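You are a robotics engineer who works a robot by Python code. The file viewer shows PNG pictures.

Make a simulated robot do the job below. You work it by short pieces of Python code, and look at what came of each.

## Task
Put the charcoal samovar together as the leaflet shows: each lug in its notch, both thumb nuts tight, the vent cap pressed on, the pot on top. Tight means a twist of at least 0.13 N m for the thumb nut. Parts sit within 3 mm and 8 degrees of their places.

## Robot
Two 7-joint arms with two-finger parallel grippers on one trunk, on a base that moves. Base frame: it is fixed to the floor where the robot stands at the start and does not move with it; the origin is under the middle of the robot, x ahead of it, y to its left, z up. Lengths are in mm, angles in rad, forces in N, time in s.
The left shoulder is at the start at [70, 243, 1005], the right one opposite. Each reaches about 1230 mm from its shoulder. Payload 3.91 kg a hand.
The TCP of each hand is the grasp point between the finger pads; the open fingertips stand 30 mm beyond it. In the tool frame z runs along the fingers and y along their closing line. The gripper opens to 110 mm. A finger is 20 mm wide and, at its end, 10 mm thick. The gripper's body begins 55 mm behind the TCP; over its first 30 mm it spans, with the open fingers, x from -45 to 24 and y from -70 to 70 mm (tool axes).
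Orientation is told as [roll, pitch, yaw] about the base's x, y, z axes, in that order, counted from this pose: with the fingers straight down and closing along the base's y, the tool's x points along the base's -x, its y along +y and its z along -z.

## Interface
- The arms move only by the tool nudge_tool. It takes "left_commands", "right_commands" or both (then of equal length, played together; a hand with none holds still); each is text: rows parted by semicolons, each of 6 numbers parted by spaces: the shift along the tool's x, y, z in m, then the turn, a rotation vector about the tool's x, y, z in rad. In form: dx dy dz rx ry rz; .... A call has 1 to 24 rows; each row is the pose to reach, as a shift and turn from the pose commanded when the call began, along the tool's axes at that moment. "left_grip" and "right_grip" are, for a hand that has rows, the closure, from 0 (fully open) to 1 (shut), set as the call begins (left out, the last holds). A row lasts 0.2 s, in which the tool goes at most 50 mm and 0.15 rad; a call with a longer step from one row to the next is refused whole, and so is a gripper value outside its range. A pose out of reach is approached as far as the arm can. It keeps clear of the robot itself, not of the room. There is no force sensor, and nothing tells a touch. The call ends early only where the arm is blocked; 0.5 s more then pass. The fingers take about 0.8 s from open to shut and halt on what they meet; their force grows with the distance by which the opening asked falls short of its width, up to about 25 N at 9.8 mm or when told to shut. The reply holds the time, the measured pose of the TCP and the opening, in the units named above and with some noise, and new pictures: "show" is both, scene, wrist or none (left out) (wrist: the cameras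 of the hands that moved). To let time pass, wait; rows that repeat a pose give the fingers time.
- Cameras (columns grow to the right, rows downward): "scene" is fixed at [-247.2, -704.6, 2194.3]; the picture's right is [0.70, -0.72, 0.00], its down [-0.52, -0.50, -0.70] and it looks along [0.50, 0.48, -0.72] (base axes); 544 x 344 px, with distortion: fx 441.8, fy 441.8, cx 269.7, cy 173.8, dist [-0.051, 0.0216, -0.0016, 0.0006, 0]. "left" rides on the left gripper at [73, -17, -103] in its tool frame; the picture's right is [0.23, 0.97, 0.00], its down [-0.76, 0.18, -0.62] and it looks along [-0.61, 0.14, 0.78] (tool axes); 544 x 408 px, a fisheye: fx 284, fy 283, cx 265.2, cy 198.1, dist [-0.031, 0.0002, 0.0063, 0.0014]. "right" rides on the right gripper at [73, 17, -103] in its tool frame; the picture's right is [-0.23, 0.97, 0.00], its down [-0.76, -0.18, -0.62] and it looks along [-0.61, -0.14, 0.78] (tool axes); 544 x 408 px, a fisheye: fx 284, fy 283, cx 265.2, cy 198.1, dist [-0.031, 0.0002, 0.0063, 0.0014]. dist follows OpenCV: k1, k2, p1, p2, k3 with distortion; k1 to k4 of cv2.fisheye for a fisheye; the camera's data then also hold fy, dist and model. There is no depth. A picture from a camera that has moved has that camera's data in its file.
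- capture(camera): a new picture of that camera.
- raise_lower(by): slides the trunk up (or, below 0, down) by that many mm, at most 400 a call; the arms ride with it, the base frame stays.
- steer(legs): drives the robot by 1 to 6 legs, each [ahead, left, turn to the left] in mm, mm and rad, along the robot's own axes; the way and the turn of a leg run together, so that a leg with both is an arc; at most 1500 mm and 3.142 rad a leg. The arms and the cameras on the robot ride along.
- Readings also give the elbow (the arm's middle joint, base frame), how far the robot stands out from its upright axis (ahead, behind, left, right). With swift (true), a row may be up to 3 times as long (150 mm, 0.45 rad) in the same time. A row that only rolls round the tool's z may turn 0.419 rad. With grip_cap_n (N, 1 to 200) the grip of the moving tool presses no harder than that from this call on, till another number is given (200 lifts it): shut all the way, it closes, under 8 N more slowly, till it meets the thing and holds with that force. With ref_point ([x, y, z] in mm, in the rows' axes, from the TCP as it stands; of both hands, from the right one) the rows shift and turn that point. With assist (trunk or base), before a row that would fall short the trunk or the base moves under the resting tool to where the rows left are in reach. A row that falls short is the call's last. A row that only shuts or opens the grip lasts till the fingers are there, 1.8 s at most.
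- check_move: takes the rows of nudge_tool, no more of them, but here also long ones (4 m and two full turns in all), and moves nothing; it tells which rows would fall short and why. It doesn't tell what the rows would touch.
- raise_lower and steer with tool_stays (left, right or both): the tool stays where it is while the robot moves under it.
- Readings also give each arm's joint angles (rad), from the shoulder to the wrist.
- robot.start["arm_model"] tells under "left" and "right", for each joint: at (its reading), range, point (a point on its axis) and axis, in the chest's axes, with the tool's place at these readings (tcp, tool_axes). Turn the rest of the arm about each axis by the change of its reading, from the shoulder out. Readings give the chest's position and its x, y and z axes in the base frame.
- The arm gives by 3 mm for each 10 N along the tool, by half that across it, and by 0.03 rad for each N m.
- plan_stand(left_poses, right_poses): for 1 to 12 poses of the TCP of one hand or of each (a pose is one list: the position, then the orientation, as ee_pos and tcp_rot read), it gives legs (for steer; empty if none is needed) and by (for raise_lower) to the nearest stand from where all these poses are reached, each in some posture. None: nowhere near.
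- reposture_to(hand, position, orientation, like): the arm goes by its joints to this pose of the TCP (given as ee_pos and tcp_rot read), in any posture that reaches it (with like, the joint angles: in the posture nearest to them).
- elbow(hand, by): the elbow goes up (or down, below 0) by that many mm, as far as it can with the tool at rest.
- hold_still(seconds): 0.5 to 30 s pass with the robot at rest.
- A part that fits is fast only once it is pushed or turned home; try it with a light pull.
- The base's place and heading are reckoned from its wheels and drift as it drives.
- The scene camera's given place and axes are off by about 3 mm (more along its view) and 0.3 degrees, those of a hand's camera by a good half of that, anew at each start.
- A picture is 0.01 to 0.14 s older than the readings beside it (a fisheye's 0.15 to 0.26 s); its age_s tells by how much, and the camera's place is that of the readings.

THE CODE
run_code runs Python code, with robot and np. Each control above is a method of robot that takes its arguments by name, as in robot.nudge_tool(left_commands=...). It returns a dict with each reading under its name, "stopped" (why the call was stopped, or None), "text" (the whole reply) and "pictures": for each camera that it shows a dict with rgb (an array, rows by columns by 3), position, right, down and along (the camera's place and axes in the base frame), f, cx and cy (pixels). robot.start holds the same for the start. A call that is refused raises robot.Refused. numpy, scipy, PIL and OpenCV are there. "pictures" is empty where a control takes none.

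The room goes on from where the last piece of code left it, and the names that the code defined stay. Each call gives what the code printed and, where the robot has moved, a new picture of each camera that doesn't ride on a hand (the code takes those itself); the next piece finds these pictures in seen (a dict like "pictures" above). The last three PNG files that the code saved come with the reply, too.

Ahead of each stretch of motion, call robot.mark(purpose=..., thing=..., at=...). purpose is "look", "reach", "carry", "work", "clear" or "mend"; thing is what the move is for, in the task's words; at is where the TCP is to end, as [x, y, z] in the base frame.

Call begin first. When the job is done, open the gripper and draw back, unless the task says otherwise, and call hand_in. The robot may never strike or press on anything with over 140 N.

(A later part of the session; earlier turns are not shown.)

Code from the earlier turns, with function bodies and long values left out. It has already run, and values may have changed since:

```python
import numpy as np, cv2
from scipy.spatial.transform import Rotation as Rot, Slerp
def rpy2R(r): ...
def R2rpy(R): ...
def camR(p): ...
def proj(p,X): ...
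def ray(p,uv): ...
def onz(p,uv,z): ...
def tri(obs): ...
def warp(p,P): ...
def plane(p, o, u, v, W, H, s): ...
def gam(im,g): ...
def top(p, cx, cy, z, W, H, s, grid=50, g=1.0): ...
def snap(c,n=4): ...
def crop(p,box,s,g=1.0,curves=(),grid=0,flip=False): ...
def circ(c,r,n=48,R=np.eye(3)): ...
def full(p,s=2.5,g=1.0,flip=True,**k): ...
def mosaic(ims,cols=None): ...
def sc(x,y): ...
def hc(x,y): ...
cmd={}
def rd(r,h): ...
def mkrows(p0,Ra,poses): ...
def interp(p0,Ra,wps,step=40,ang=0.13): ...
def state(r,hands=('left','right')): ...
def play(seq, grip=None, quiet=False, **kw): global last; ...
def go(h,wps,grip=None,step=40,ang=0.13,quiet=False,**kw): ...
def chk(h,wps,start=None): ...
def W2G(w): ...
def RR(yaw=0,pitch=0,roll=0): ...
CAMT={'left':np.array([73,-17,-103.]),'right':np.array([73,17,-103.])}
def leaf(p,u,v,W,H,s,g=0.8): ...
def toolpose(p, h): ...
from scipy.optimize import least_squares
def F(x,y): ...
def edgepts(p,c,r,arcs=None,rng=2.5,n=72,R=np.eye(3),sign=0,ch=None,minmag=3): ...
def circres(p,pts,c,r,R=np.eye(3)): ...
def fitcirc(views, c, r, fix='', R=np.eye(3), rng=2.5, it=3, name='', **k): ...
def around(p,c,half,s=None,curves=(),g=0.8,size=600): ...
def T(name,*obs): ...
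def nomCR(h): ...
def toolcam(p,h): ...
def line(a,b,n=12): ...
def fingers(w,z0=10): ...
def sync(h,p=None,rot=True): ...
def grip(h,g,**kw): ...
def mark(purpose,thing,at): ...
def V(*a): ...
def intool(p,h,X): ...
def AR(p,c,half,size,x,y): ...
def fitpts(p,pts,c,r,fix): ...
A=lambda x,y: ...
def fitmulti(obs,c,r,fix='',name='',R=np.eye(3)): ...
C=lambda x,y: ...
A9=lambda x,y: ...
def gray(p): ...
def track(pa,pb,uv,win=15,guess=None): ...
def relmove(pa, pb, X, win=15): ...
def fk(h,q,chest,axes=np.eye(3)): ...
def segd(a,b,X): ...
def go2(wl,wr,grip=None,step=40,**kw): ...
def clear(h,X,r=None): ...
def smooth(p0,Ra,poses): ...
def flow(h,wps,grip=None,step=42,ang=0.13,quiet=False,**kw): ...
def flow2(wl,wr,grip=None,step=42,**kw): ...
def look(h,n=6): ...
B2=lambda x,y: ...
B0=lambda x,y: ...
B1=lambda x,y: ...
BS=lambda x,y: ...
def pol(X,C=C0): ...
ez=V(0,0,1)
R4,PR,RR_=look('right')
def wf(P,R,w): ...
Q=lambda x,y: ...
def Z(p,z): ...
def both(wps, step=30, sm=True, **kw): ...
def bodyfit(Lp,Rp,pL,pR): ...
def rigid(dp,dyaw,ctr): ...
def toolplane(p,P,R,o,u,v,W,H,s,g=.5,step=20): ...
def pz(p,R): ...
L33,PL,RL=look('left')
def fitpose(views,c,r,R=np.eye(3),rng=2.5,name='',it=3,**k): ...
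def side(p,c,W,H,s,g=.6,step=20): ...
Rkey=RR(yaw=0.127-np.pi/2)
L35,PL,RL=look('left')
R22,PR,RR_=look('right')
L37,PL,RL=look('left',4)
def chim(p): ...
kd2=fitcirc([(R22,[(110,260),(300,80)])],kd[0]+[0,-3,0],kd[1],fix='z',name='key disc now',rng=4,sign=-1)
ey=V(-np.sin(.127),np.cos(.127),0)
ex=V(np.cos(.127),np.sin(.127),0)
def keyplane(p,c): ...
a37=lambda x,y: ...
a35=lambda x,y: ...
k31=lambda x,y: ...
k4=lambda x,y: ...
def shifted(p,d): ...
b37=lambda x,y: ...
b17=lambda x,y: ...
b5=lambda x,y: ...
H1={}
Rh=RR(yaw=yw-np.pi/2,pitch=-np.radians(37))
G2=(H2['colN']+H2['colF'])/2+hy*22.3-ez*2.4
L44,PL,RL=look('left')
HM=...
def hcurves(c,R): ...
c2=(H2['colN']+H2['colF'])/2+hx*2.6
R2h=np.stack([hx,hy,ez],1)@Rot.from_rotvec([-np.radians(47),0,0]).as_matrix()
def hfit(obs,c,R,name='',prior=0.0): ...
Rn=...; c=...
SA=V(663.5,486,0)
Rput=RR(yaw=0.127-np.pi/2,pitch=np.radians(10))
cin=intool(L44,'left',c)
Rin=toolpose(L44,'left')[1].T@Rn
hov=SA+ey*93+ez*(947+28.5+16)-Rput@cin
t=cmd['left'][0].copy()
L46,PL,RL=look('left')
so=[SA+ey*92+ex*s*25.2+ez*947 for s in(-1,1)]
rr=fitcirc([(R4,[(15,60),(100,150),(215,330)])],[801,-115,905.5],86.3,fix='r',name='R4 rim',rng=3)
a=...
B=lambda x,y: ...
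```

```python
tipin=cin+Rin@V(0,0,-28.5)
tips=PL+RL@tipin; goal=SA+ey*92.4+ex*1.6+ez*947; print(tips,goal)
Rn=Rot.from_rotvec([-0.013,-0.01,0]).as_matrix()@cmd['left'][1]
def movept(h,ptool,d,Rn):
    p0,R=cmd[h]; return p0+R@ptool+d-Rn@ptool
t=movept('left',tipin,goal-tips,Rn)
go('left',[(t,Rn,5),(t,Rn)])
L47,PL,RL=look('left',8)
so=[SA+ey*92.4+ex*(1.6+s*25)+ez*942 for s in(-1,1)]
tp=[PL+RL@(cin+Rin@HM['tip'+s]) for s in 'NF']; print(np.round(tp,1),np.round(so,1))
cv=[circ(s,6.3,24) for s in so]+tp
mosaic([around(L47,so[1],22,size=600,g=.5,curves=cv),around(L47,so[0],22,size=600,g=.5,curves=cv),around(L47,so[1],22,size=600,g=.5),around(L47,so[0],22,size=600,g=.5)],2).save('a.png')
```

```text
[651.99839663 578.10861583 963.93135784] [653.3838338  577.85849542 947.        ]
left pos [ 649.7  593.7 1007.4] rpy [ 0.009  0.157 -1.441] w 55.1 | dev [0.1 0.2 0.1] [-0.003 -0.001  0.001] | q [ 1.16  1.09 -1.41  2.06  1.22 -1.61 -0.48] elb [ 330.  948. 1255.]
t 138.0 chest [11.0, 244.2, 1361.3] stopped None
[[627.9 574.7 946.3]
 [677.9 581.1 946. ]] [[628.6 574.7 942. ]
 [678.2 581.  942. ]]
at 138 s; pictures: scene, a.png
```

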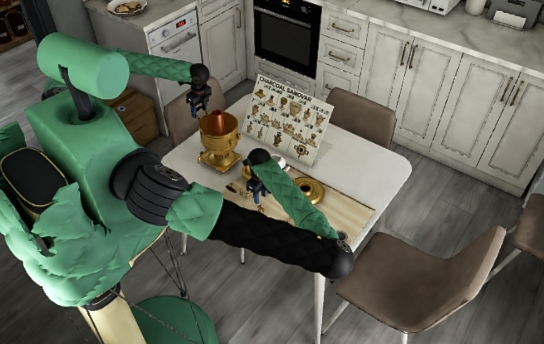

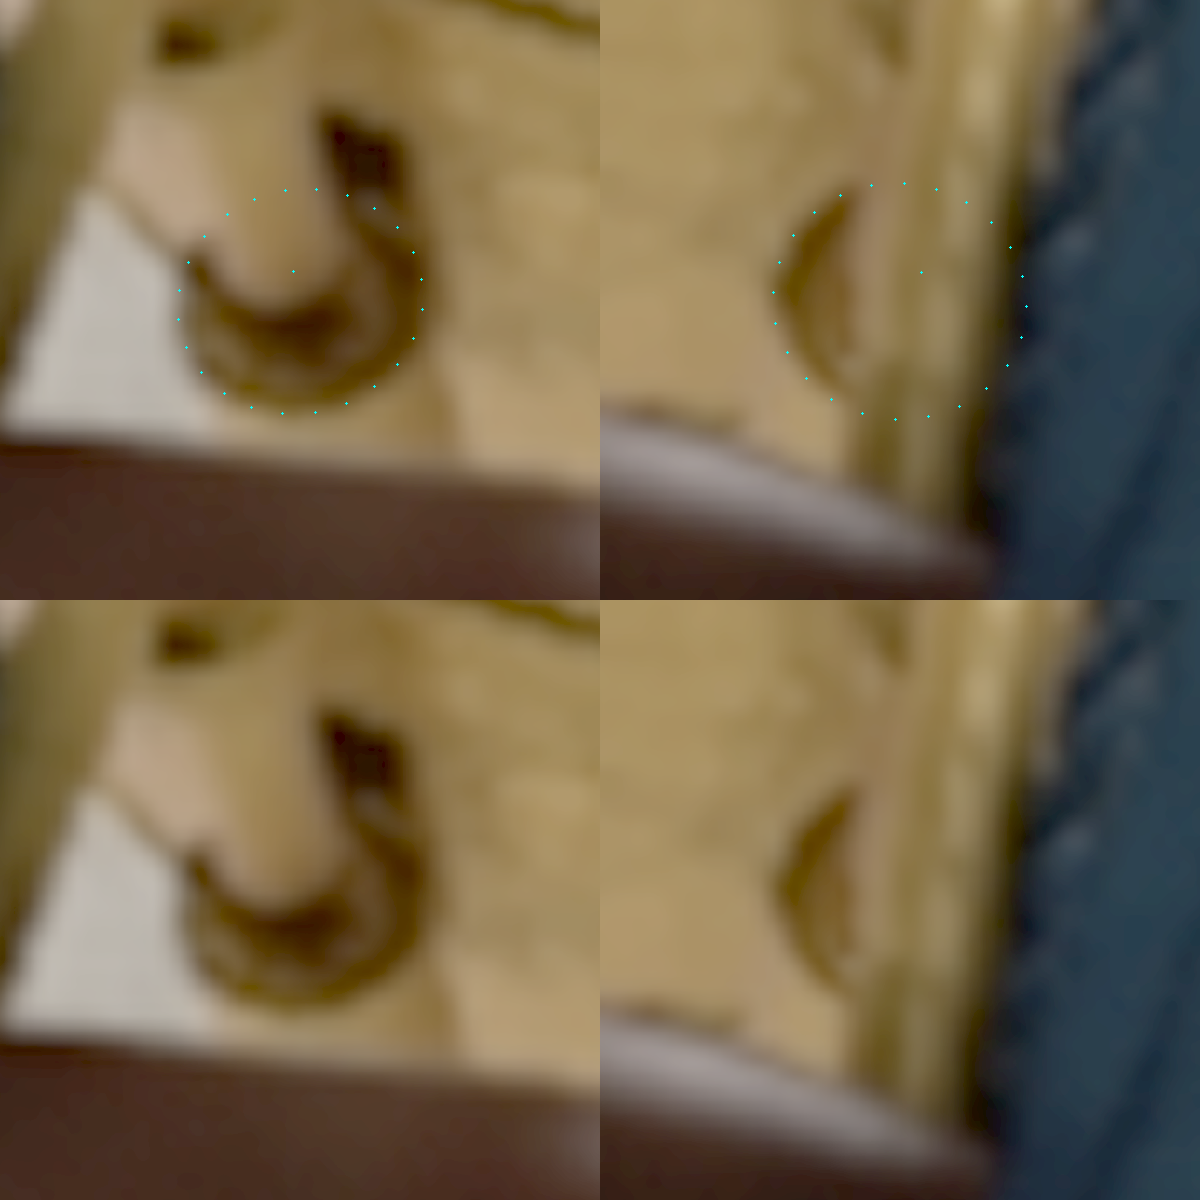

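```python
t=cmd['left'][0]+ex*0.2
r=go('left',[(t-[0,0,17],Rn,3)])
L48,PL,RL=look('left',4)
around(L48,PL+RL@V(-10,0,40),95,size=800,g=.6,curves=hcurves(PL+RL@cin,RL@Rin)).save('a.png')
```

```text
left pos [648.1 593.6 989.6] rpy [ 0.011  0.159 -1.44 ] w 55.1 | dev [-1.7  0.1 -0.7] [-0.001 -0.003  0.002] | q [ 1.14  1.08 -1.42  2.05  1.2  -1.59 -0.48] elb [ 328.  947. 1253.]
t 139.5 chest [11.1, 244.3, 1361.3] stopped None
at 140 s; pictures: scene, a.png
```

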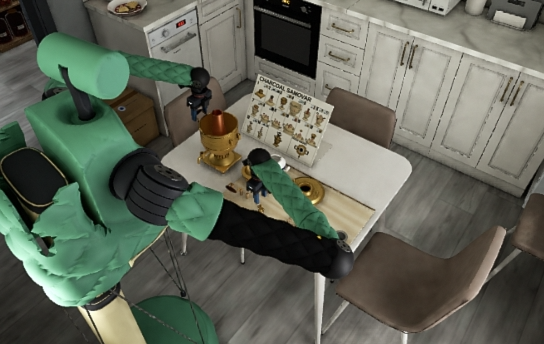

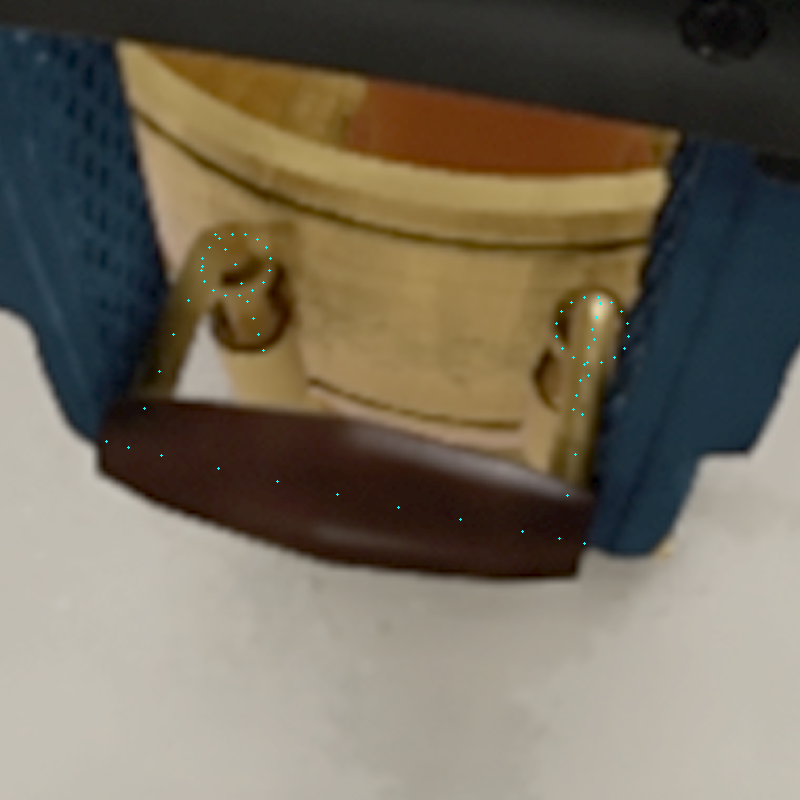

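```python
r=go('left',[(t-[0,0,31],Rn,3),(t-[0,0,31],Rn)])
L49,PL,RL=look('left',4); print(PL+RL@cin)
around(L49,PL+RL@V(-10,0,40),95,size=800,g=.6).save('a.png')
```

```text
left pos [649.7 595.1 976. ] rpy [ 0.009  0.159 -1.44 ] w 55.1 | dev [-0.1  1.6 -0.3] [-0.001 -0.001  0.002] | q [ 1.13  1.08 -1.43  2.04  1.18 -1.58 -0.48] elb [ 331.  944. 1245.]
t 140.8 chest [11.2, 244.4, 1361.4] stopped None
[654.10463865 578.13869083 943.20118983]
at 141 s; pictures: scene, a.png
```

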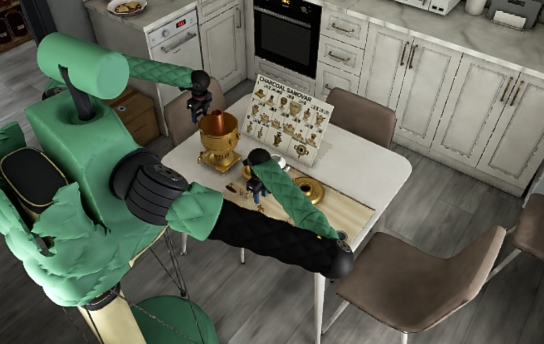

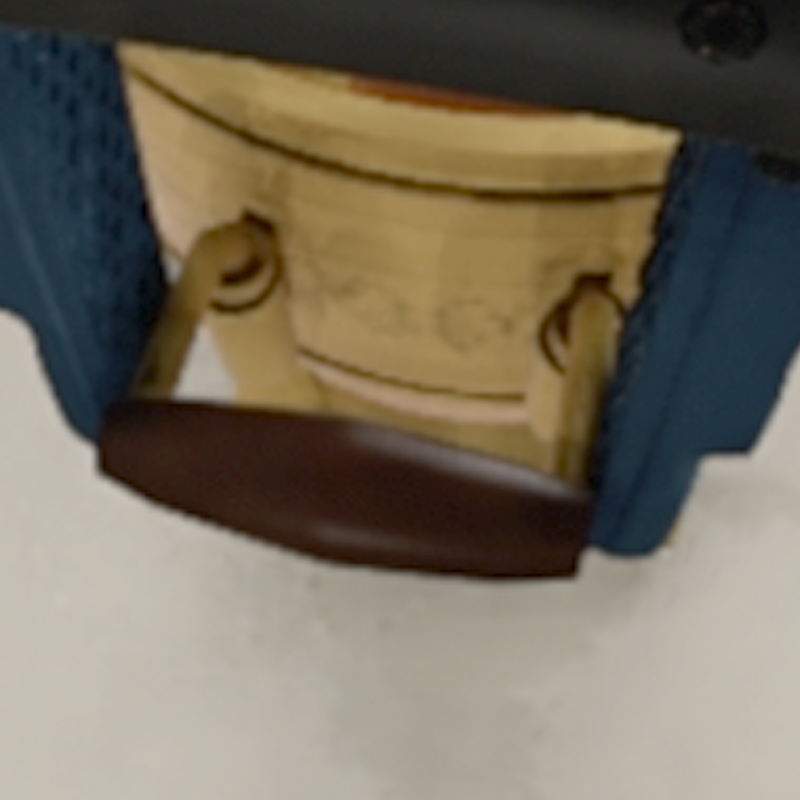

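```python
r=go('left',[(t-[0,0,33],Rn,2),(t-[0,0,33],Rn)])
L50,PL,RL=look('left',4)
mark('clear','handle',t+[0,20,50])
play({'left':[cmd['left']]*3},{'left':W2G(72)})
L51,PL,RL=look('left',4)
mosaic([around(toolcam(p,'left'),V(-15,0,35),65,size=750,g=.6) for p in (L50,L51)]).save('a.png')
```

```text
left pos [649.7 595.1 975.8] rpy [ 0.007  0.159 -1.44 ] w 55.1 | dev [-0.1  1.6  1.5] [-0.002  0.001  0.003] | q [ 1.13  1.08 -1.43  2.04  1.19 -1.58 -0.48] elb [ 328.  944. 1246.]
t 141.3 chest [10.1, 243.6, 1361.9] stopped None
left pos [649.5 593.7 973.2] rpy [ 0.007  0.16  -1.438] w 72.0 | dev [-0.3  0.2 -1.1] [-0.001  0.001  0.005] | q [ 1.13  1.08 -1.43  2.04  1.18 -1.58 -0.48] elb [ 329.  946. 1241.]
t 142.5 chest [10.6, 243.5, 1361.7] stopped None
at 143 s; pictures: scene, a.png
```

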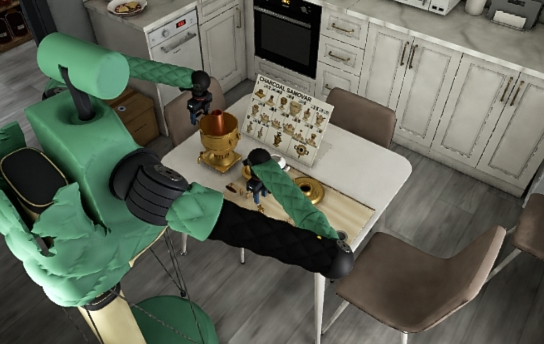

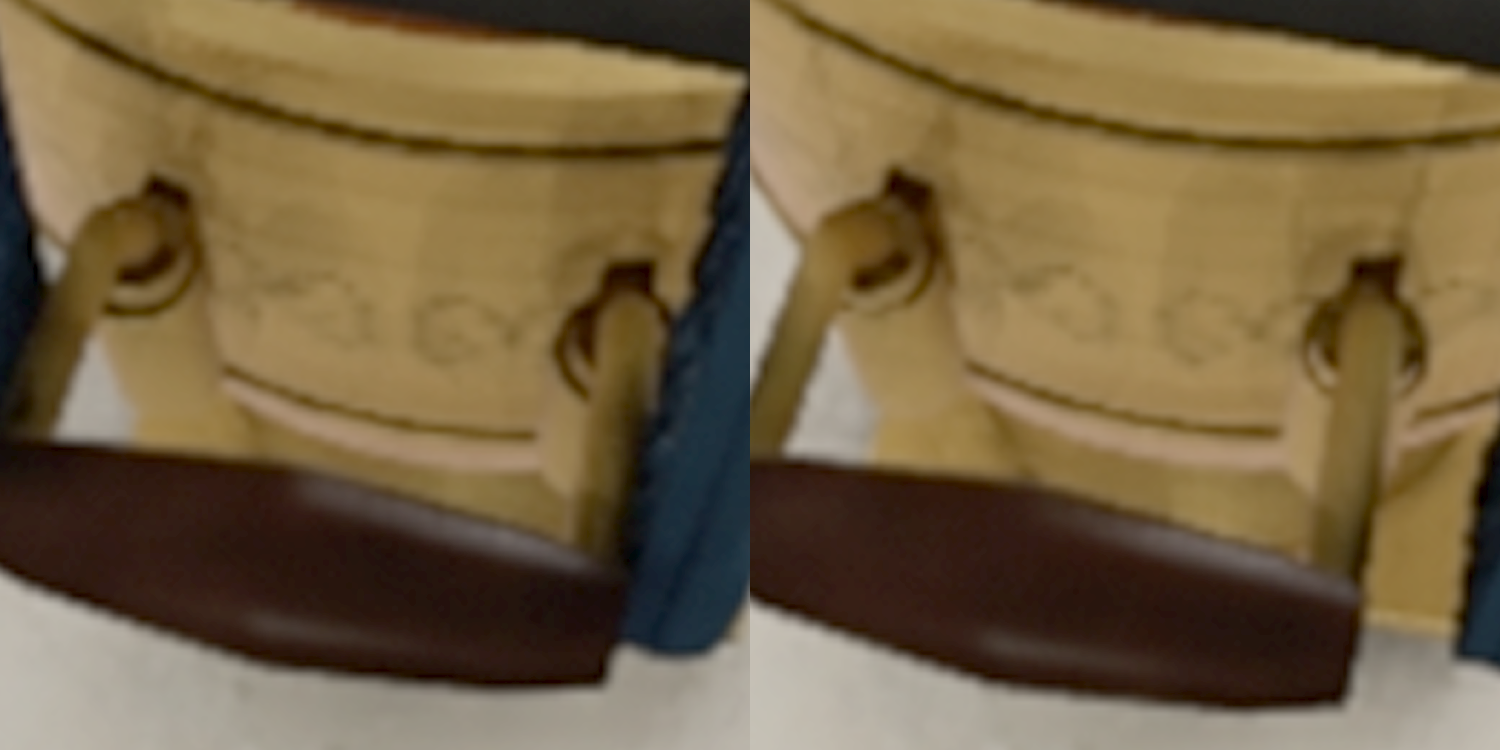

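```python
Robs=RR(yaw=-np.pi/2+0.0,pitch=-0.7); obs=V(620,800,1130)-Robs@CAMT['left']; print(obs)
PRk,_=toolpose(R22,'right')
ot=intool(R22,'right',kd2[0]); print(ot)
tk=cmd['right'][0]+Rkey@V(ot[0],ot[1],0); tk[2]=816
tl=cmd['left'][0].copy()
mark('reach','tap key',tk)
flow2([(tl+[0,5,50],cmd['left'][1],20),(obs,Robs,20)],[(Z(tk,850),Rkey,8),(tk,Rkey,6)],grip={'left':W2G(72),'right':W2G(24)})
R23,PR,RR_=look('right'); L52,PL,RL=look('left')
k3=fitcirc([(R23,[(20,70),(110,160)])],kd2[0],9.4,fix='zr',name='key disc',rng=2.5,sign=-1); print(intool(R23,'right',k3[0]))
around(R23,kd2[0]+[0,0,15],70,size=900,g=.6,curves=[circ(*k3),line(k3[0],k3[0]+[0,0,40])]).save('a.png')
full(L52,g=.7).save('b.png')
```

```text
[ 637.          677.81209854 1098.24914588]
[ 1.05375387e+00 -7.30336996e-02  1.03367483e+02]
left pos [ 637.3  677.6 1097.7] rpy [-0.002 -0.7   -1.569] w 72.0 | dev [ 0.3 -0.2 -0.5] [-0.     0.002  0.001] | q [ 1.    1.4  -1.17  1.94  2.08 -1.14 -1.23] elb [ 179. 1013. 1311.]
right pos [559.2 125.2 817.1] rpy [ 0.006 -0.002 -1.441] w 24.0 | dev [-1.6 -1.8  1.1] [-0.001 -0.006  0.003] | q [ 0.8   0.75 -1.41  2.04 -2.25  1.48 -0.43] elb [ 380. -340. 1082.]
t 145.2 chest [10.6, 245.3, 1366.2] stopped None
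key disc c [559.9 125.2 776.1] r 9.4 n [19] res 0.10
[-0.57307891  0.14618797 40.81864961]
at 145 s; pictures: scene, a.png, b.png
```

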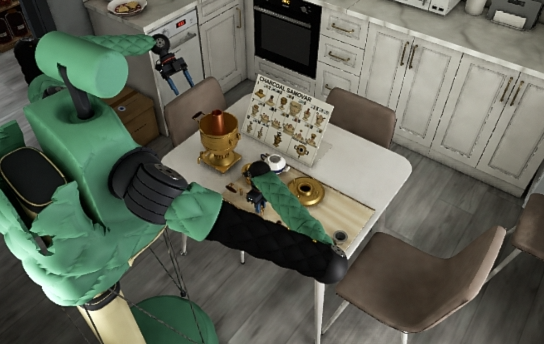

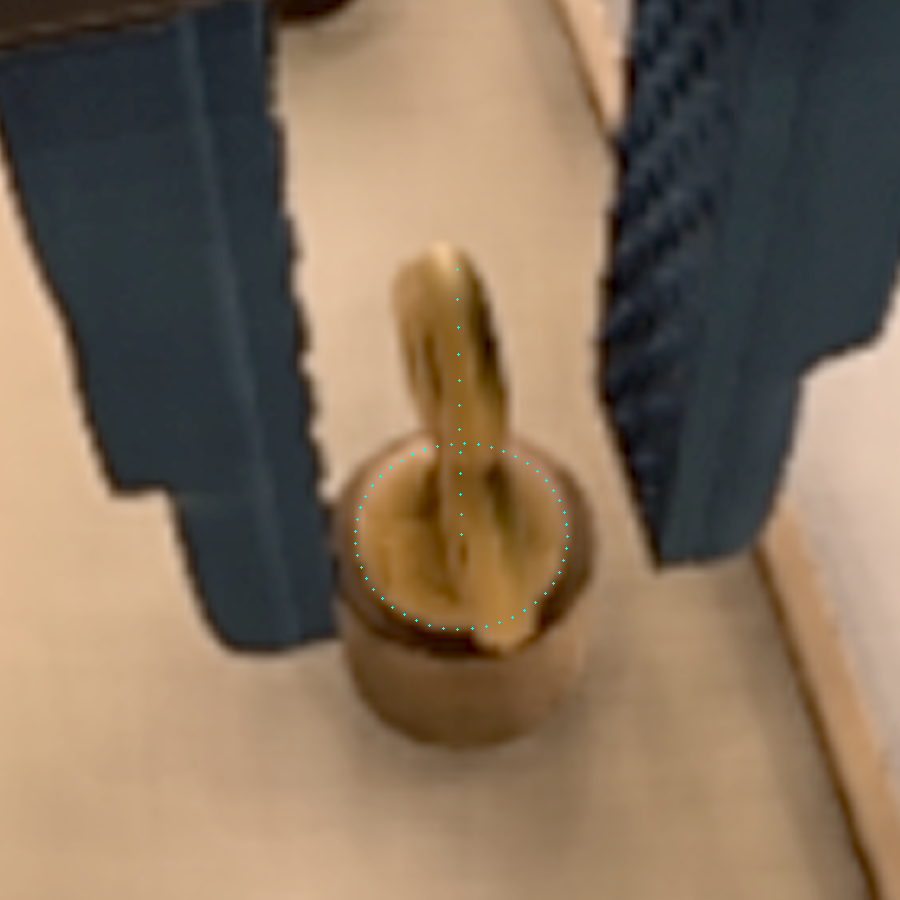

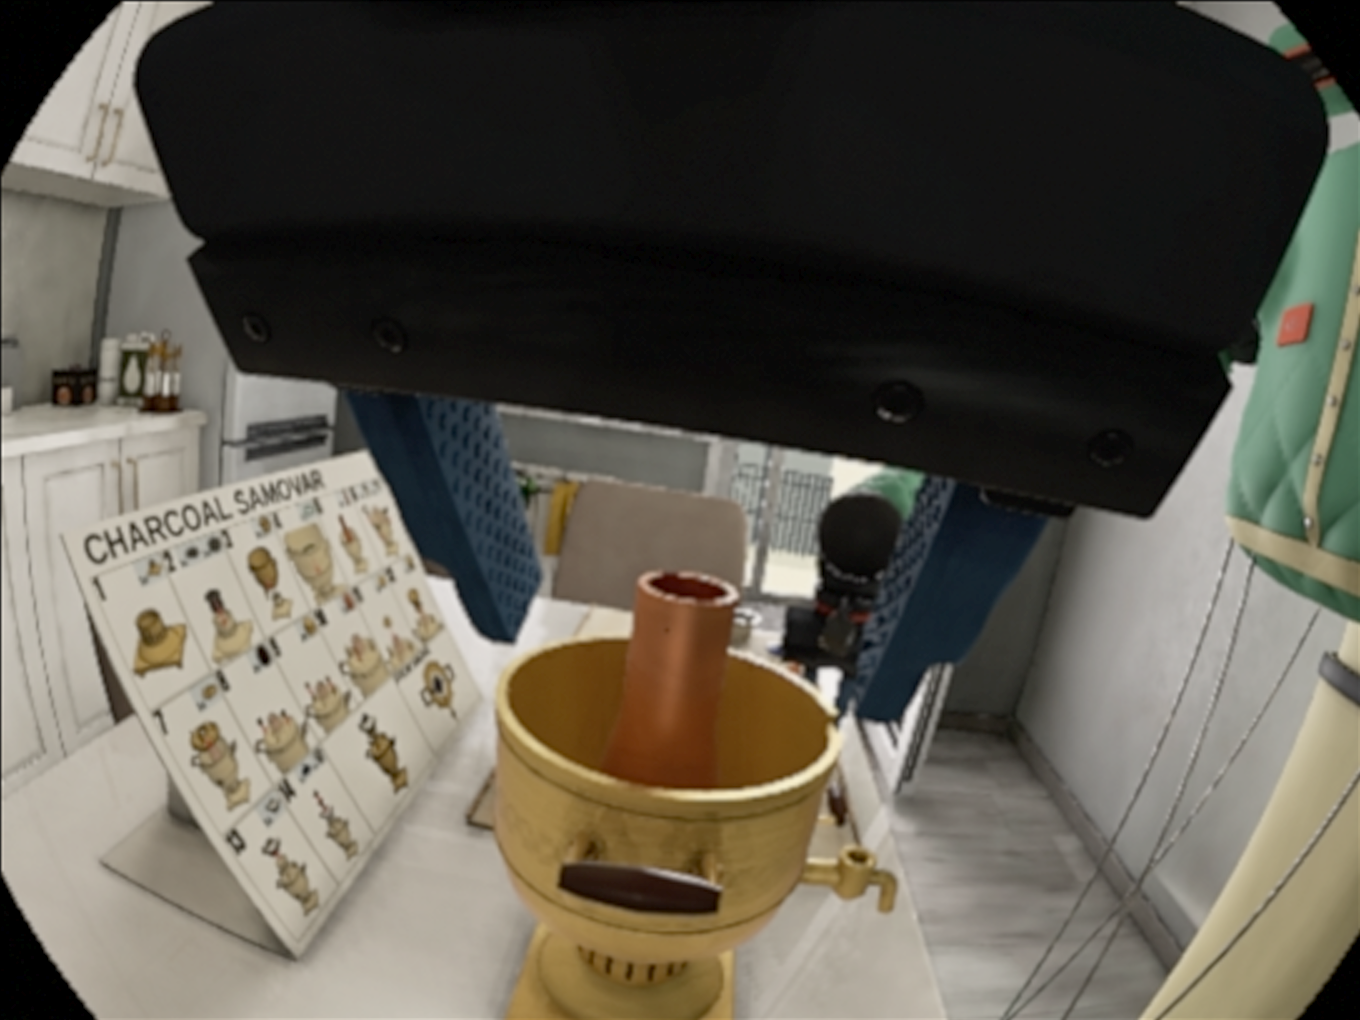

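```python
th=T('tap hole',(L35,F(464,662)),(L37,F(406,541)),(L46,F(1025,523)),(L52,F(857,856)),(L33,F(911,715)))
th2=fitcirc([L35,L37,L46],th,5.5,name='hole',rng=2,sign=1)
print(pol(th2[0],SA))
grip('right',1)
t=cmd['right'][0].copy()
mark('carry','tap key',th2[0]+[0,0,44])
flow('right',[(t+[0,0,24],Rkey,6),(t+[0,0,70],Rkey,20)])
R24,PR,RR_=look('right')
around(toolcam(R24,'right'),[0,0,40],50,size=800,g=.6,curves=[circ([-0.6,0.1,40.8],9.4),line([-.6,.1,40],[-.6,.1,70],4)]).save('a.png')
```

```text
tap hole [548.1 468.7 886.2] [(-2.5, -0.5), (-1.7, 2.1), (-1.0, -0.3), (-2.4, -0.6), (2.2, 0.8)]
hole c [548.1 470.3 885.6] r 6.6 n [72, 72, 72] res 0.36
(np.float64(116.4), np.float64(-3.006), np.float64(885.6))
right pos [560.4 126.7 820.7] rpy [ 6.000e-03 -1.000e-03 -1.441e+00] w 4.1 | dev [-0.4 -0.3  4.7] [-0.    -0.006  0.003] | q [ 0.8   0.75 -1.41  2.04 -2.24  1.48 -0.43] elb [ 378. -341. 1079.]
t 145.9 chest [9.6, 246.1, 1366.7] stopped None
right pos [560.5 124.1 886. ] rpy [ 6.000e-03 -1.000e-03 -1.441e+00] w 4.1 | dev [-0.3 -2.9  0. ] [-0.    -0.006  0.003] | q [ 0.86  0.78 -1.36  2.13 -2.17  1.56 -0.4 ] elb [ 390. -351. 1104.]
t 148.4 chest [9.6, 246.6, 1367.5] stopped None
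at 148 s; pictures: scene, a.png
```

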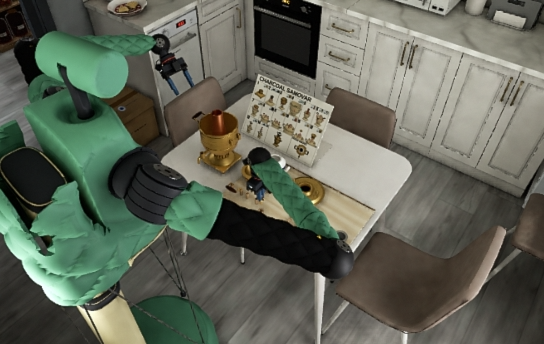

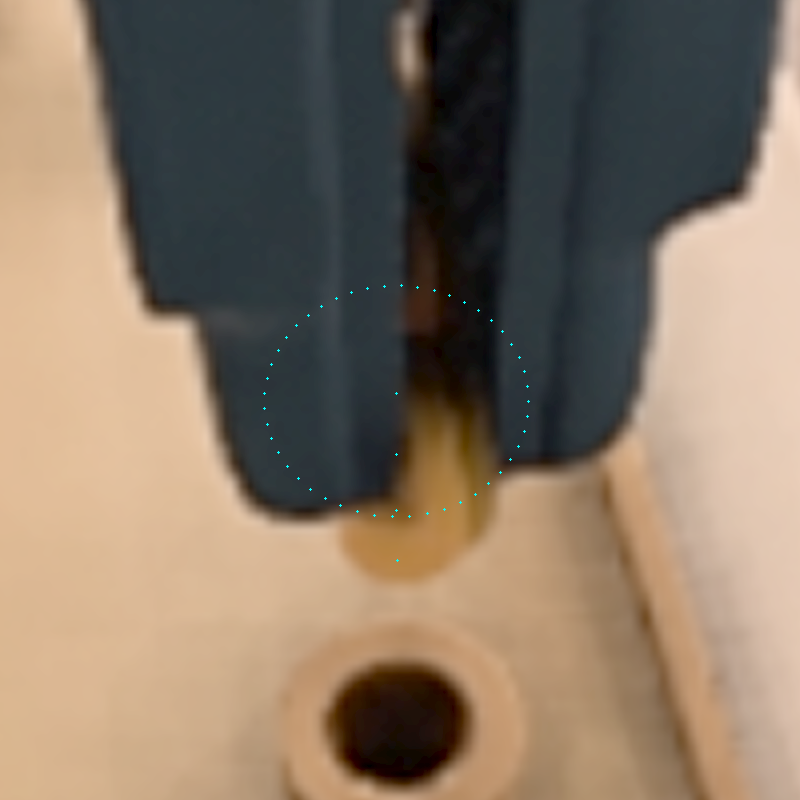

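```python
ktip=V(-0.6,-0.4,63)
hov=V(548.1,470.3,897)-Rkey@ktip
flow('right',[(V(545,250,980),Rkey,40),(V(540,440,980),Rkey,40),(hov,Rkey,14)])
robot.hold_still(seconds=0.5)
R25,PR,RR_=look('right'); L53,PL,RL=look('left')
tp=PR+RR_@ktip; print(tp)
cv=[circ(tp,4.6,16),circ(th2[0],6.6,24),circ(th2[0],10.5,24)]
mosaic([around(R25,th2[0],45,size=750,g=.6,curves=cv),around(L53,th2[0]+[0,0,20],40,size=750,g=.6,curves=cv)]).save('a.png')
```

```text
right pos [547.1 467.7 960.2] rpy [ 1.000e-03 -1.000e-03 -1.443e+00] w 4.1 | dev [-1.3 -3.2  0.2] [-0.001 -0.001  0.001] | q [ 1.08  0.14 -1.5   1.84 -2.05  1.69 -0.04] elb [ 551.  -32. 1110.]
t 151.5 chest [10.2, 249.4, 1363.3] stopped None
[547.0771908  468.04865278 895.59149474]
at 152 s; pictures: scene, a.png
```

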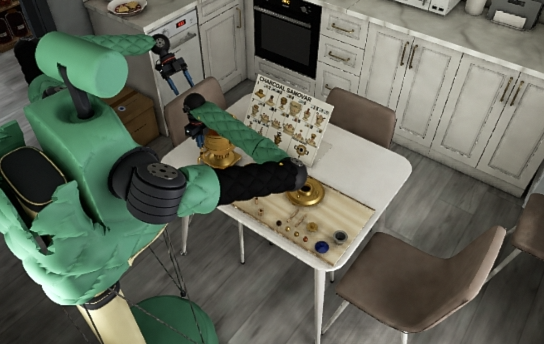

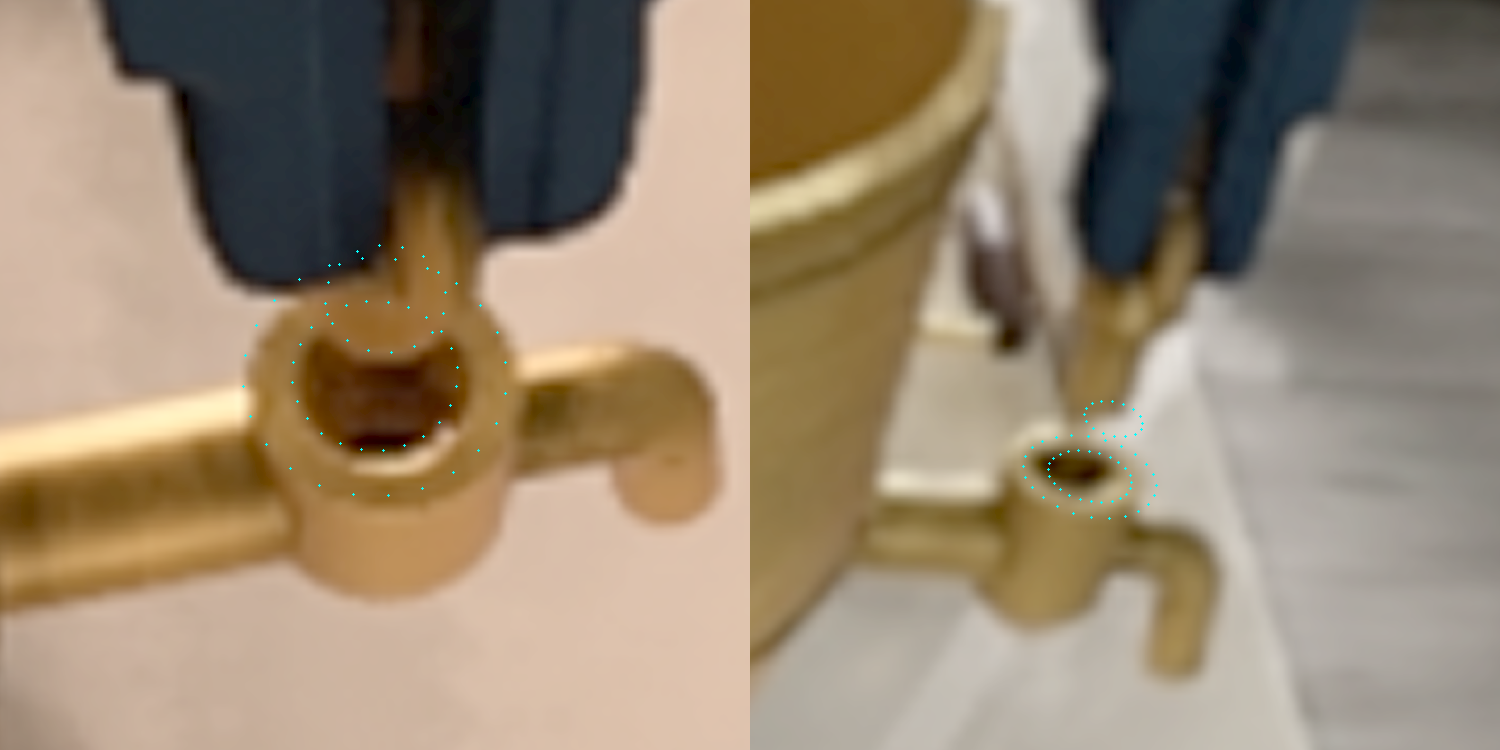

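```python
t=cmd['right'][0]+V(0.2,2.8,0)
go('right',[(t-[0,0,3],Rkey,3),(t-[0,0,11],Rkey,3),(t-[0,0,11],Rkey)])
R26,PR,RR_=look('right'); L54,PL,RL=look('left')
tp=PR+RR_@ktip; print(tp)
mosaic([around(R26,th2[0],45,size=750,g=.6),around(L54,th2[0]+[0,0,20],40,size=750,g=.6)]).save('a.png')
```

```text
right pos [549.5 472.8 949.1] rpy [ 1.000e-03 -1.000e-03 -1.443e+00] w 4.1 | dev [ 0.9 -0.9  0.1] [-0.001 -0.001  0.001] | q [ 1.07  0.13 -1.5   1.83 -2.06  1.68 -0.05] elb [ 550.  -30. 1104.]
t 153.3 chest [10.2, 249.2, 1363.3] stopped None
[548.41817831 470.94425814 887.43207807]
at 153 s; pictures: scene, a.png
```

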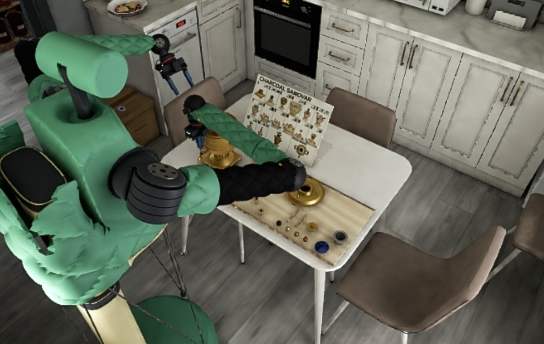

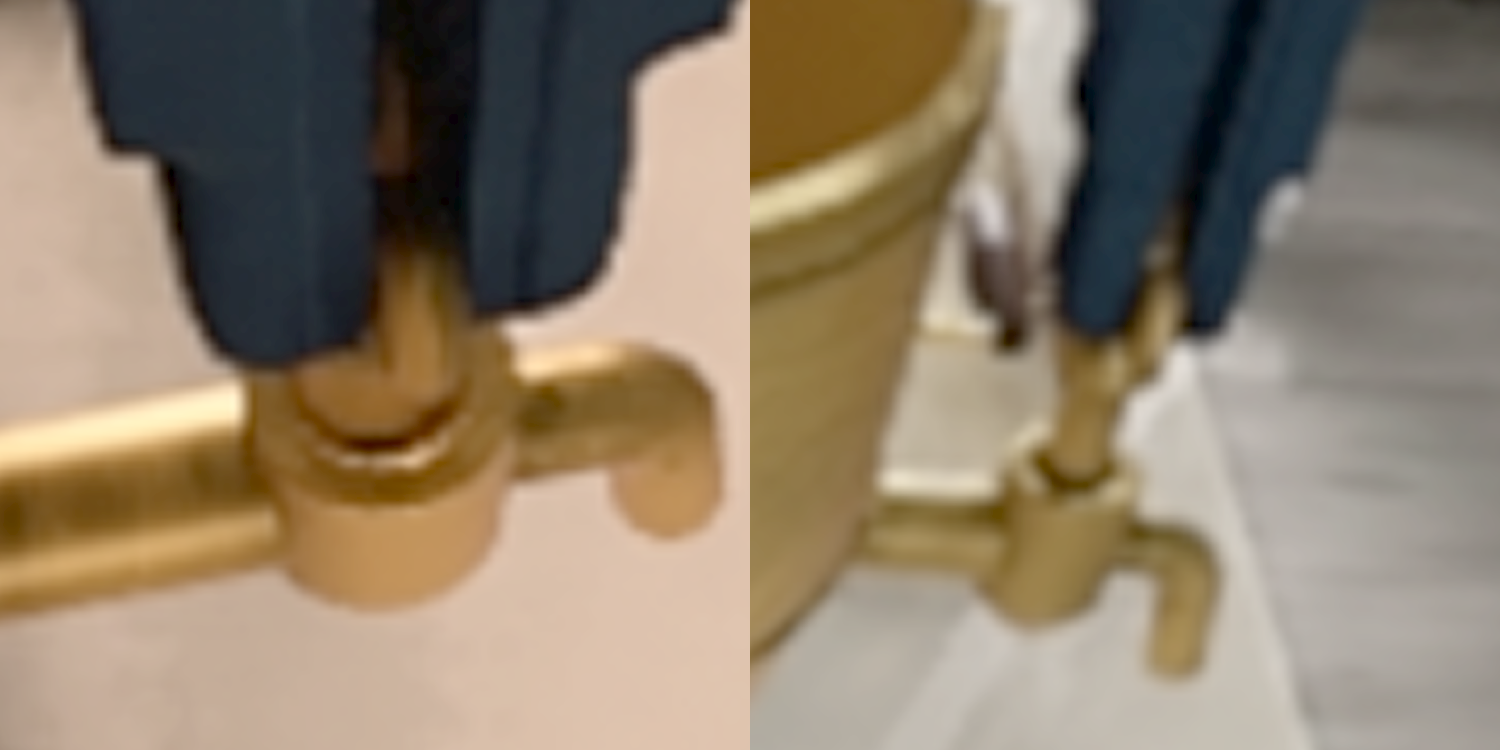

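```python
t=cmd['right'][0].copy()
go('right',[(t-[0,0,19],Rkey,3.2),(t-[0,0,19],Rkey)])
R27,PR,RR_=look('right'); L55,PL,RL=look('left'); print(PR)
mosaic([around(R27,th2[0],45,size=750,g=.6),around(L55,th2[0]+[0,0,20],40,size=750,g=.6)]).save('a.png')
```

```text
right pos [547.9 471.8 931.4] rpy [-3.000e-03  1.000e-03 -1.442e+00] w 4.1 | dev [-0.7 -1.9  1.4] [0.001 0.003 0.002] | q [ 1.05  0.14 -1.52  1.81 -2.08  1.66 -0.06] elb [ 542.  -30. 1101.]
t 154.8 chest [10.0, 249.2, 1363.3] stopped None
[547.95353752 472.17555179 930.0953382 ]
at 155 s; pictures: scene, a.png
```

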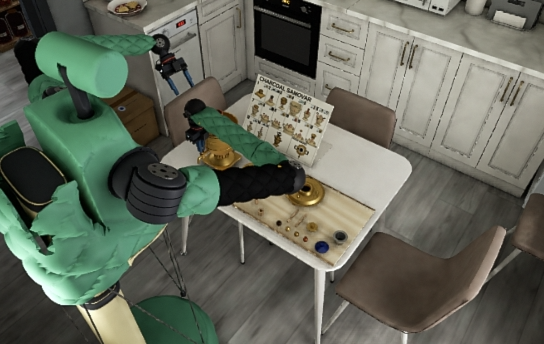

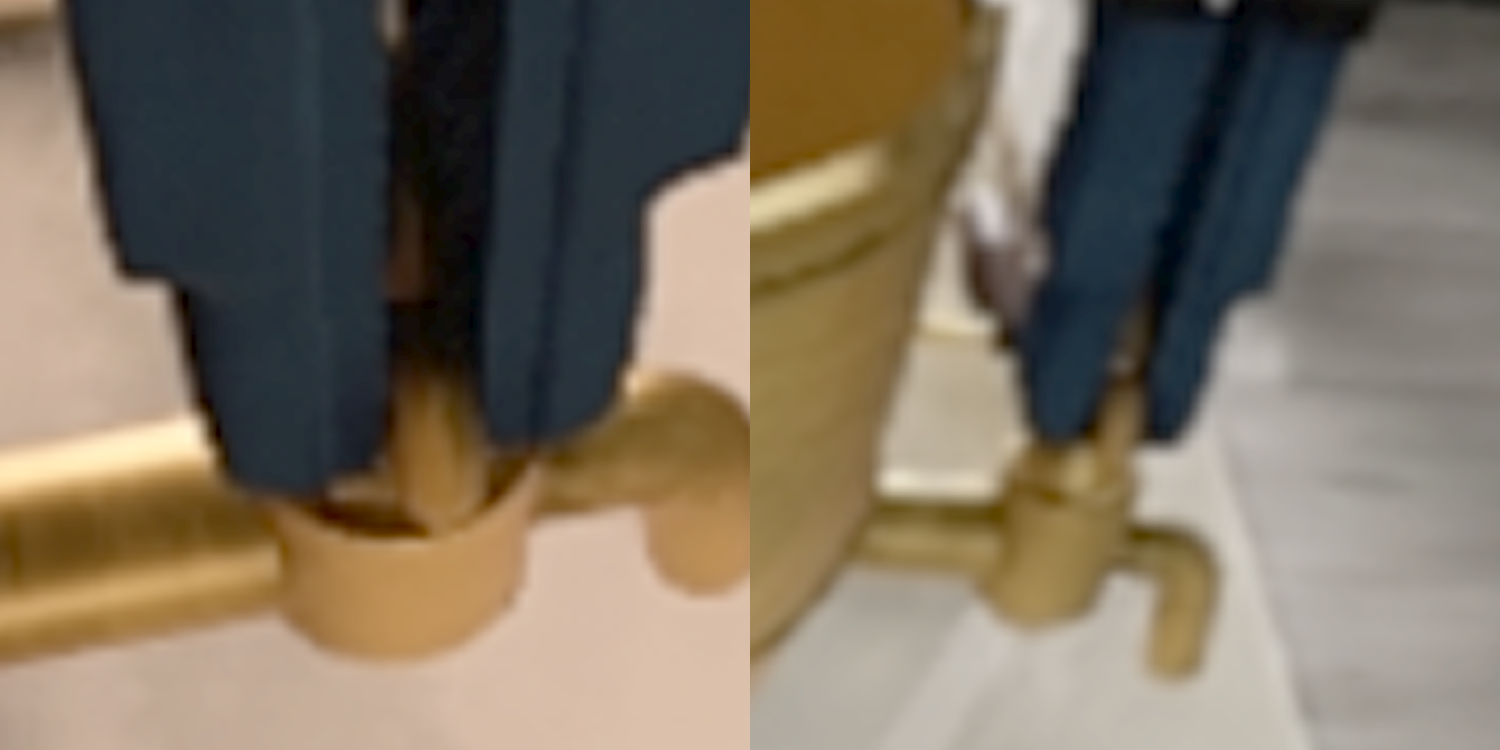

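```python
go('right',[(t-[0,0,21.5],Rkey,2.5),(t-[0,0,21.5],Rkey),(t-[0,0,21.5],Rkey)])
R28,PR,RR_=look('right'); L56,PL,RL=look('left'); print(PR)
A_=lambda x,y:AR(L55,th2[0]+[0,0,20],40,750,x-750,y)
uv=np.array([A_(1035,435),A_(1178,438),A_(1265,290),A_(1175,675),A_(1035,622),A_(1210,540)])
v,ok=track(L55,L56,uv,11); print(np.round(v-uv,2), 'per mm down',proj(L55,th2[0]+[0,0,9])-proj(L55,th2[0]+[0,0,10]))
mosaic([around(R28,th2[0],45,size=750,g=.6),around(L56,th2[0]+[0,0,20],40,size=750,g=.6)]).save('a.png')
```

```text
right pos [547.7 472.7 928.9] rpy [-1.000e-03  1.000e-03 -1.442e+00] w 4.1 | dev [-0.9 -1.   1.4] [0.001 0.001 0.002] | q [ 1.05  0.14 -1.52  1.81 -2.08  1.66 -0.06] elb [ 542.  -30. 1101.]
t 155.5 chest [9.4, 249.2, 1363.8] stopped None
[548.74145476 471.8369302  927.91654556]
[[ 0.68 -1.14]
 [ 0.4  -1.15]
 [ 0.16 -0.34]
 [ 0.17 -0.55]
 [ 0.2  -0.45]
 [-0.13 -0.3 ]] per mm down [ 0.18584031 -0.53868519]
at 156 s; pictures: scene, a.png
```

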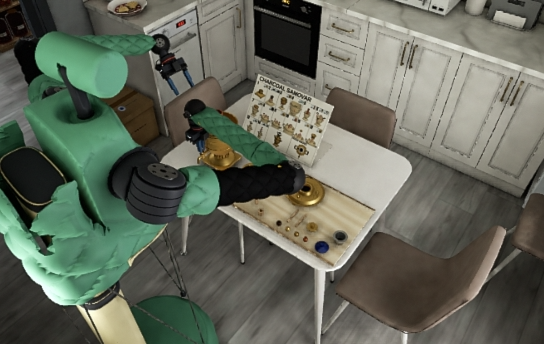

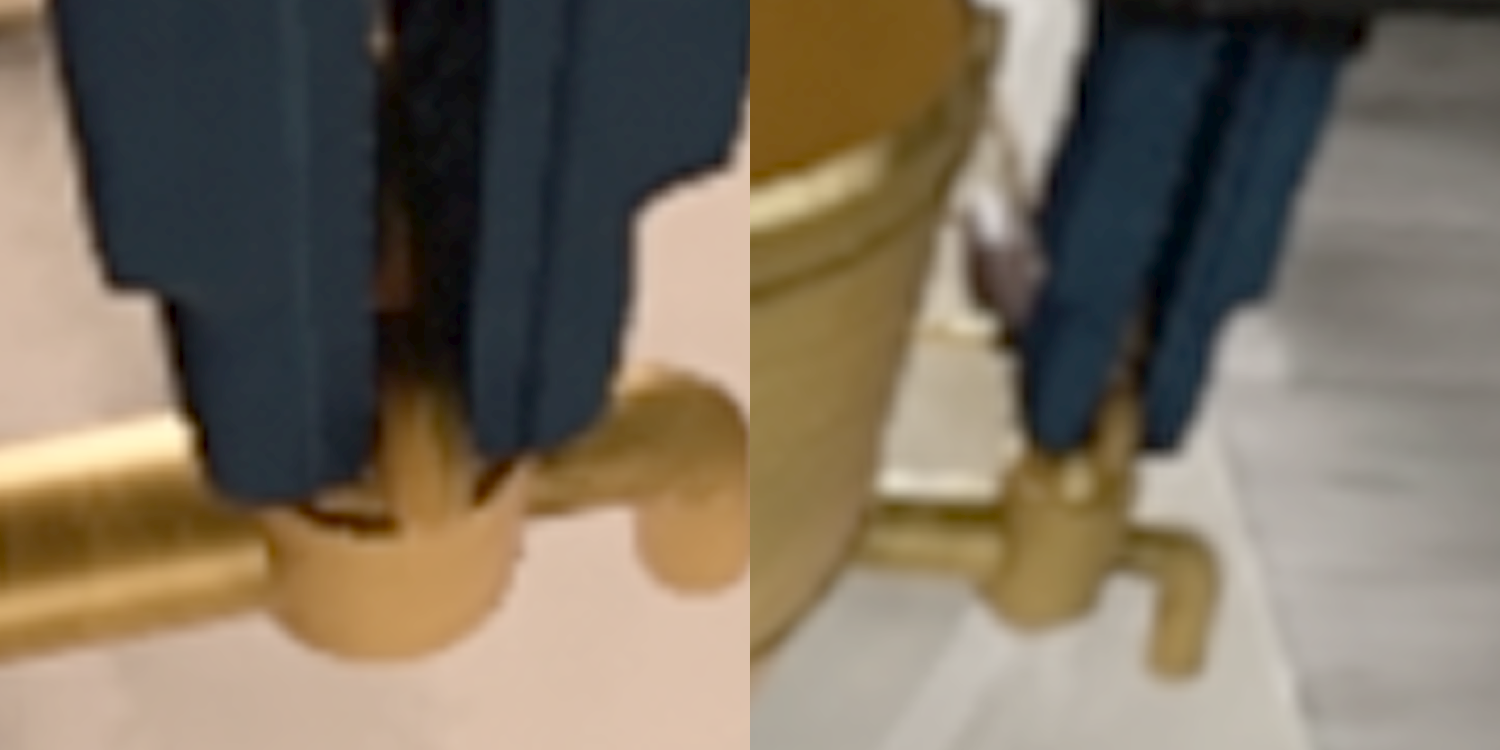

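```python
t=cmd['right'][0].copy()
mark('clear','tap key',t+[-8,0,60])
play({'right':[(t+[0,0,0.7],Rkey)]*2},{'right':W2G(14)},quiet=True)
flow('right',[(t+[-2,0,38],Rkey,12),(t+[-10,-15,65],Rkey,18)])
R29,PR,RR_=look('right'); L57,PL,RL=look('left')
mosaic([around(R29,th2[0],45,size=750,g=.6),around(L57,th2[0]+[0,0,20],40,size=750,g=.6)]).save('a.png')
c1=(H1['colL']+H1['colR'])/2; print(c1)
for name,y0,sg in (('cam outward',0.127,-1),('cam inward',0.127-np.pi,1)):
  for b in (-10,20,35):
    Ra=RR(yaw=y0,pitch=sg*np.radians(b)); Rb=RR(yaw=y0+np.pi/2,pitch=sg*np.radians(b))
    ga_=c1-ex*17+ez*14.7-Ra@V(0,0,18); gb=SA-ey*(94+17)+ez*958-Rb@V(0,0,18)
    print(name,b,end=': '); chk('right',[(ga_+[0,0,60],Ra),(ga_,Ra),(ga_+[0,0,150],Ra),(gb+[0,0,45],Rb),(gb,Rb)])
```

```text
right pos [538.2 457.3 992.4] rpy [-1.000e-03 -1.000e-03 -1.442e+00] w 14.1 | dev [-0.4 -1.4 -0.1] [-0.001  0.001  0.002] | q [ 1.1   0.16 -1.47  1.9  -2.02  1.74 -0.01] elb [ 553.  -43. 1118.]
t 158.0 chest [13.2, 248.4, 1363.9] stopped None
[574.22780436 286.57092332 787.74902902]
cam outward -10: right hand would fall short: row 4, 5 (row 4: joint 7 at its end (1 is at the shoulder); short by 29.0 mm and 0.279 rad; another posture of the arm reaches the last pose; with assist the robot looks for a place from which the rows are in reach)
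cam outward 20: right hand would fall short: row 4, 5 (row 4: joint 7 at its end (1 is at the shoulder); short by 29.0 mm and 0.279 rad; another posture of the arm reaches the last pose; with assist the robot looks for a place from which the rows are in reach)
cam outward 35: every row is in reach
cam inward -10: every row is in reach
cam inward 20: every row is in reach
cam inward 35: every row is in reach
at 158 s; pictures: scene, a.png
```

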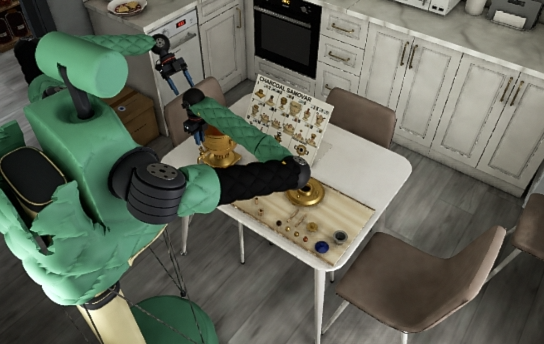

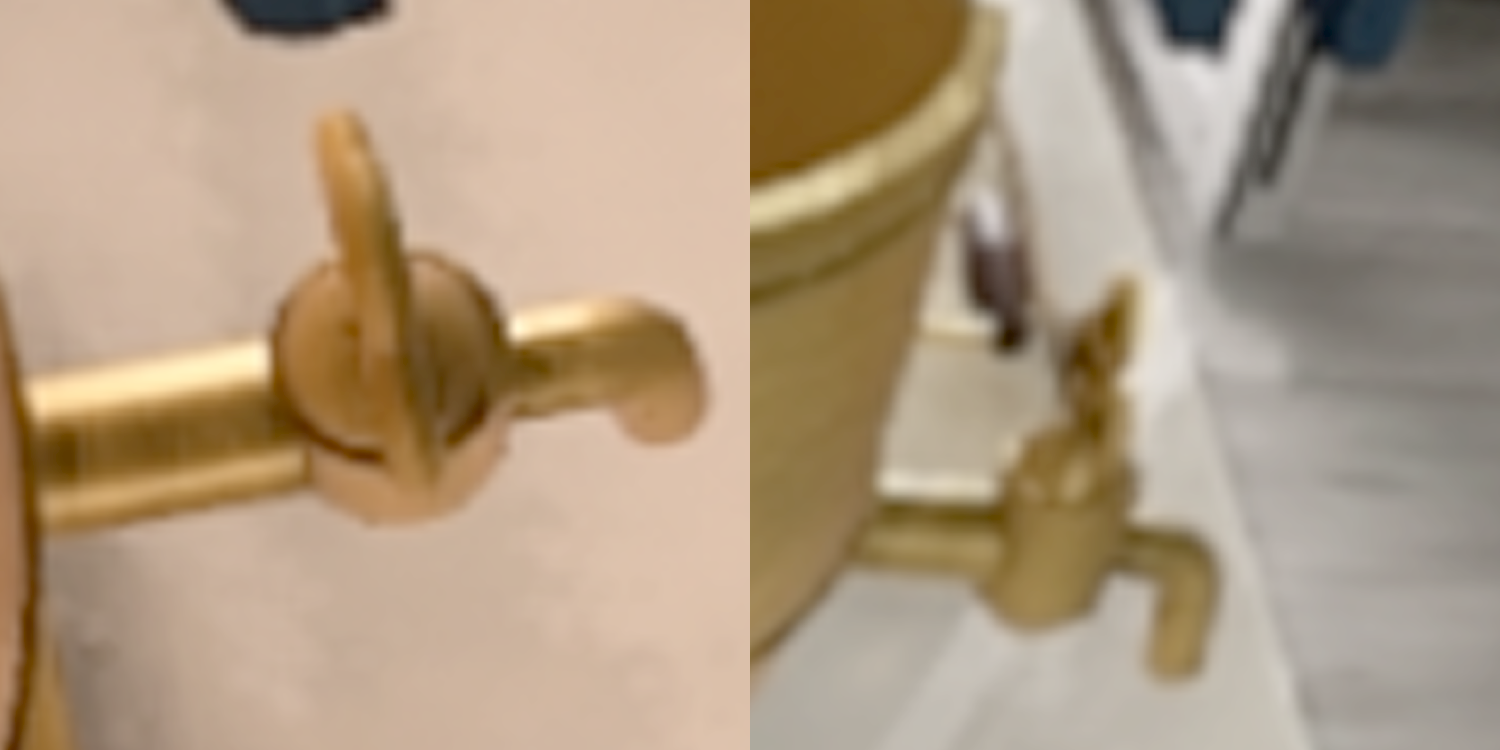

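```python
Ra=RR(yaw=0.127-np.pi,pitch=np.radians(35)); Rb=RR(yaw=0.127-np.pi/2,pitch=np.radians(35))
G1=c1-ex*13+ez*14.1
tg=G1-Ra@V(0,0,20); pre=tg-Ra@V(0,0,45)
mark('reach','handle',tg)
flow('right',[(V(520,350,960),RR(yaw=-2.3,pitch=0.3),25),(pre,Ra,20)],grip=W2G(72))
robot.hold_still(seconds=0.5)
R30,PR,RR_=look('right')
R1h=np.stack([ey,-ex,ez],1)
around(R30,G1,80,size=1000,g=.6,curves=hcurves(c1,R1h)).save('a.png')
```

```text
right pos [523.9 279.  855.7] rpy [ 2.000e-03  6.160e-01 -3.019e+00] w 71.9 | dev [-0.5 -1.2  0.6] [-0.001 -0.005 -0.006] | q [ 1.07  0.49 -1.89  2.17 -2.88  1.51  1.77] elb [ 503. -217. 1117.]
t 161.5 chest [10.5, 247.4, 1364.6] stopped None
at 162 s; pictures: scene, a.png
```

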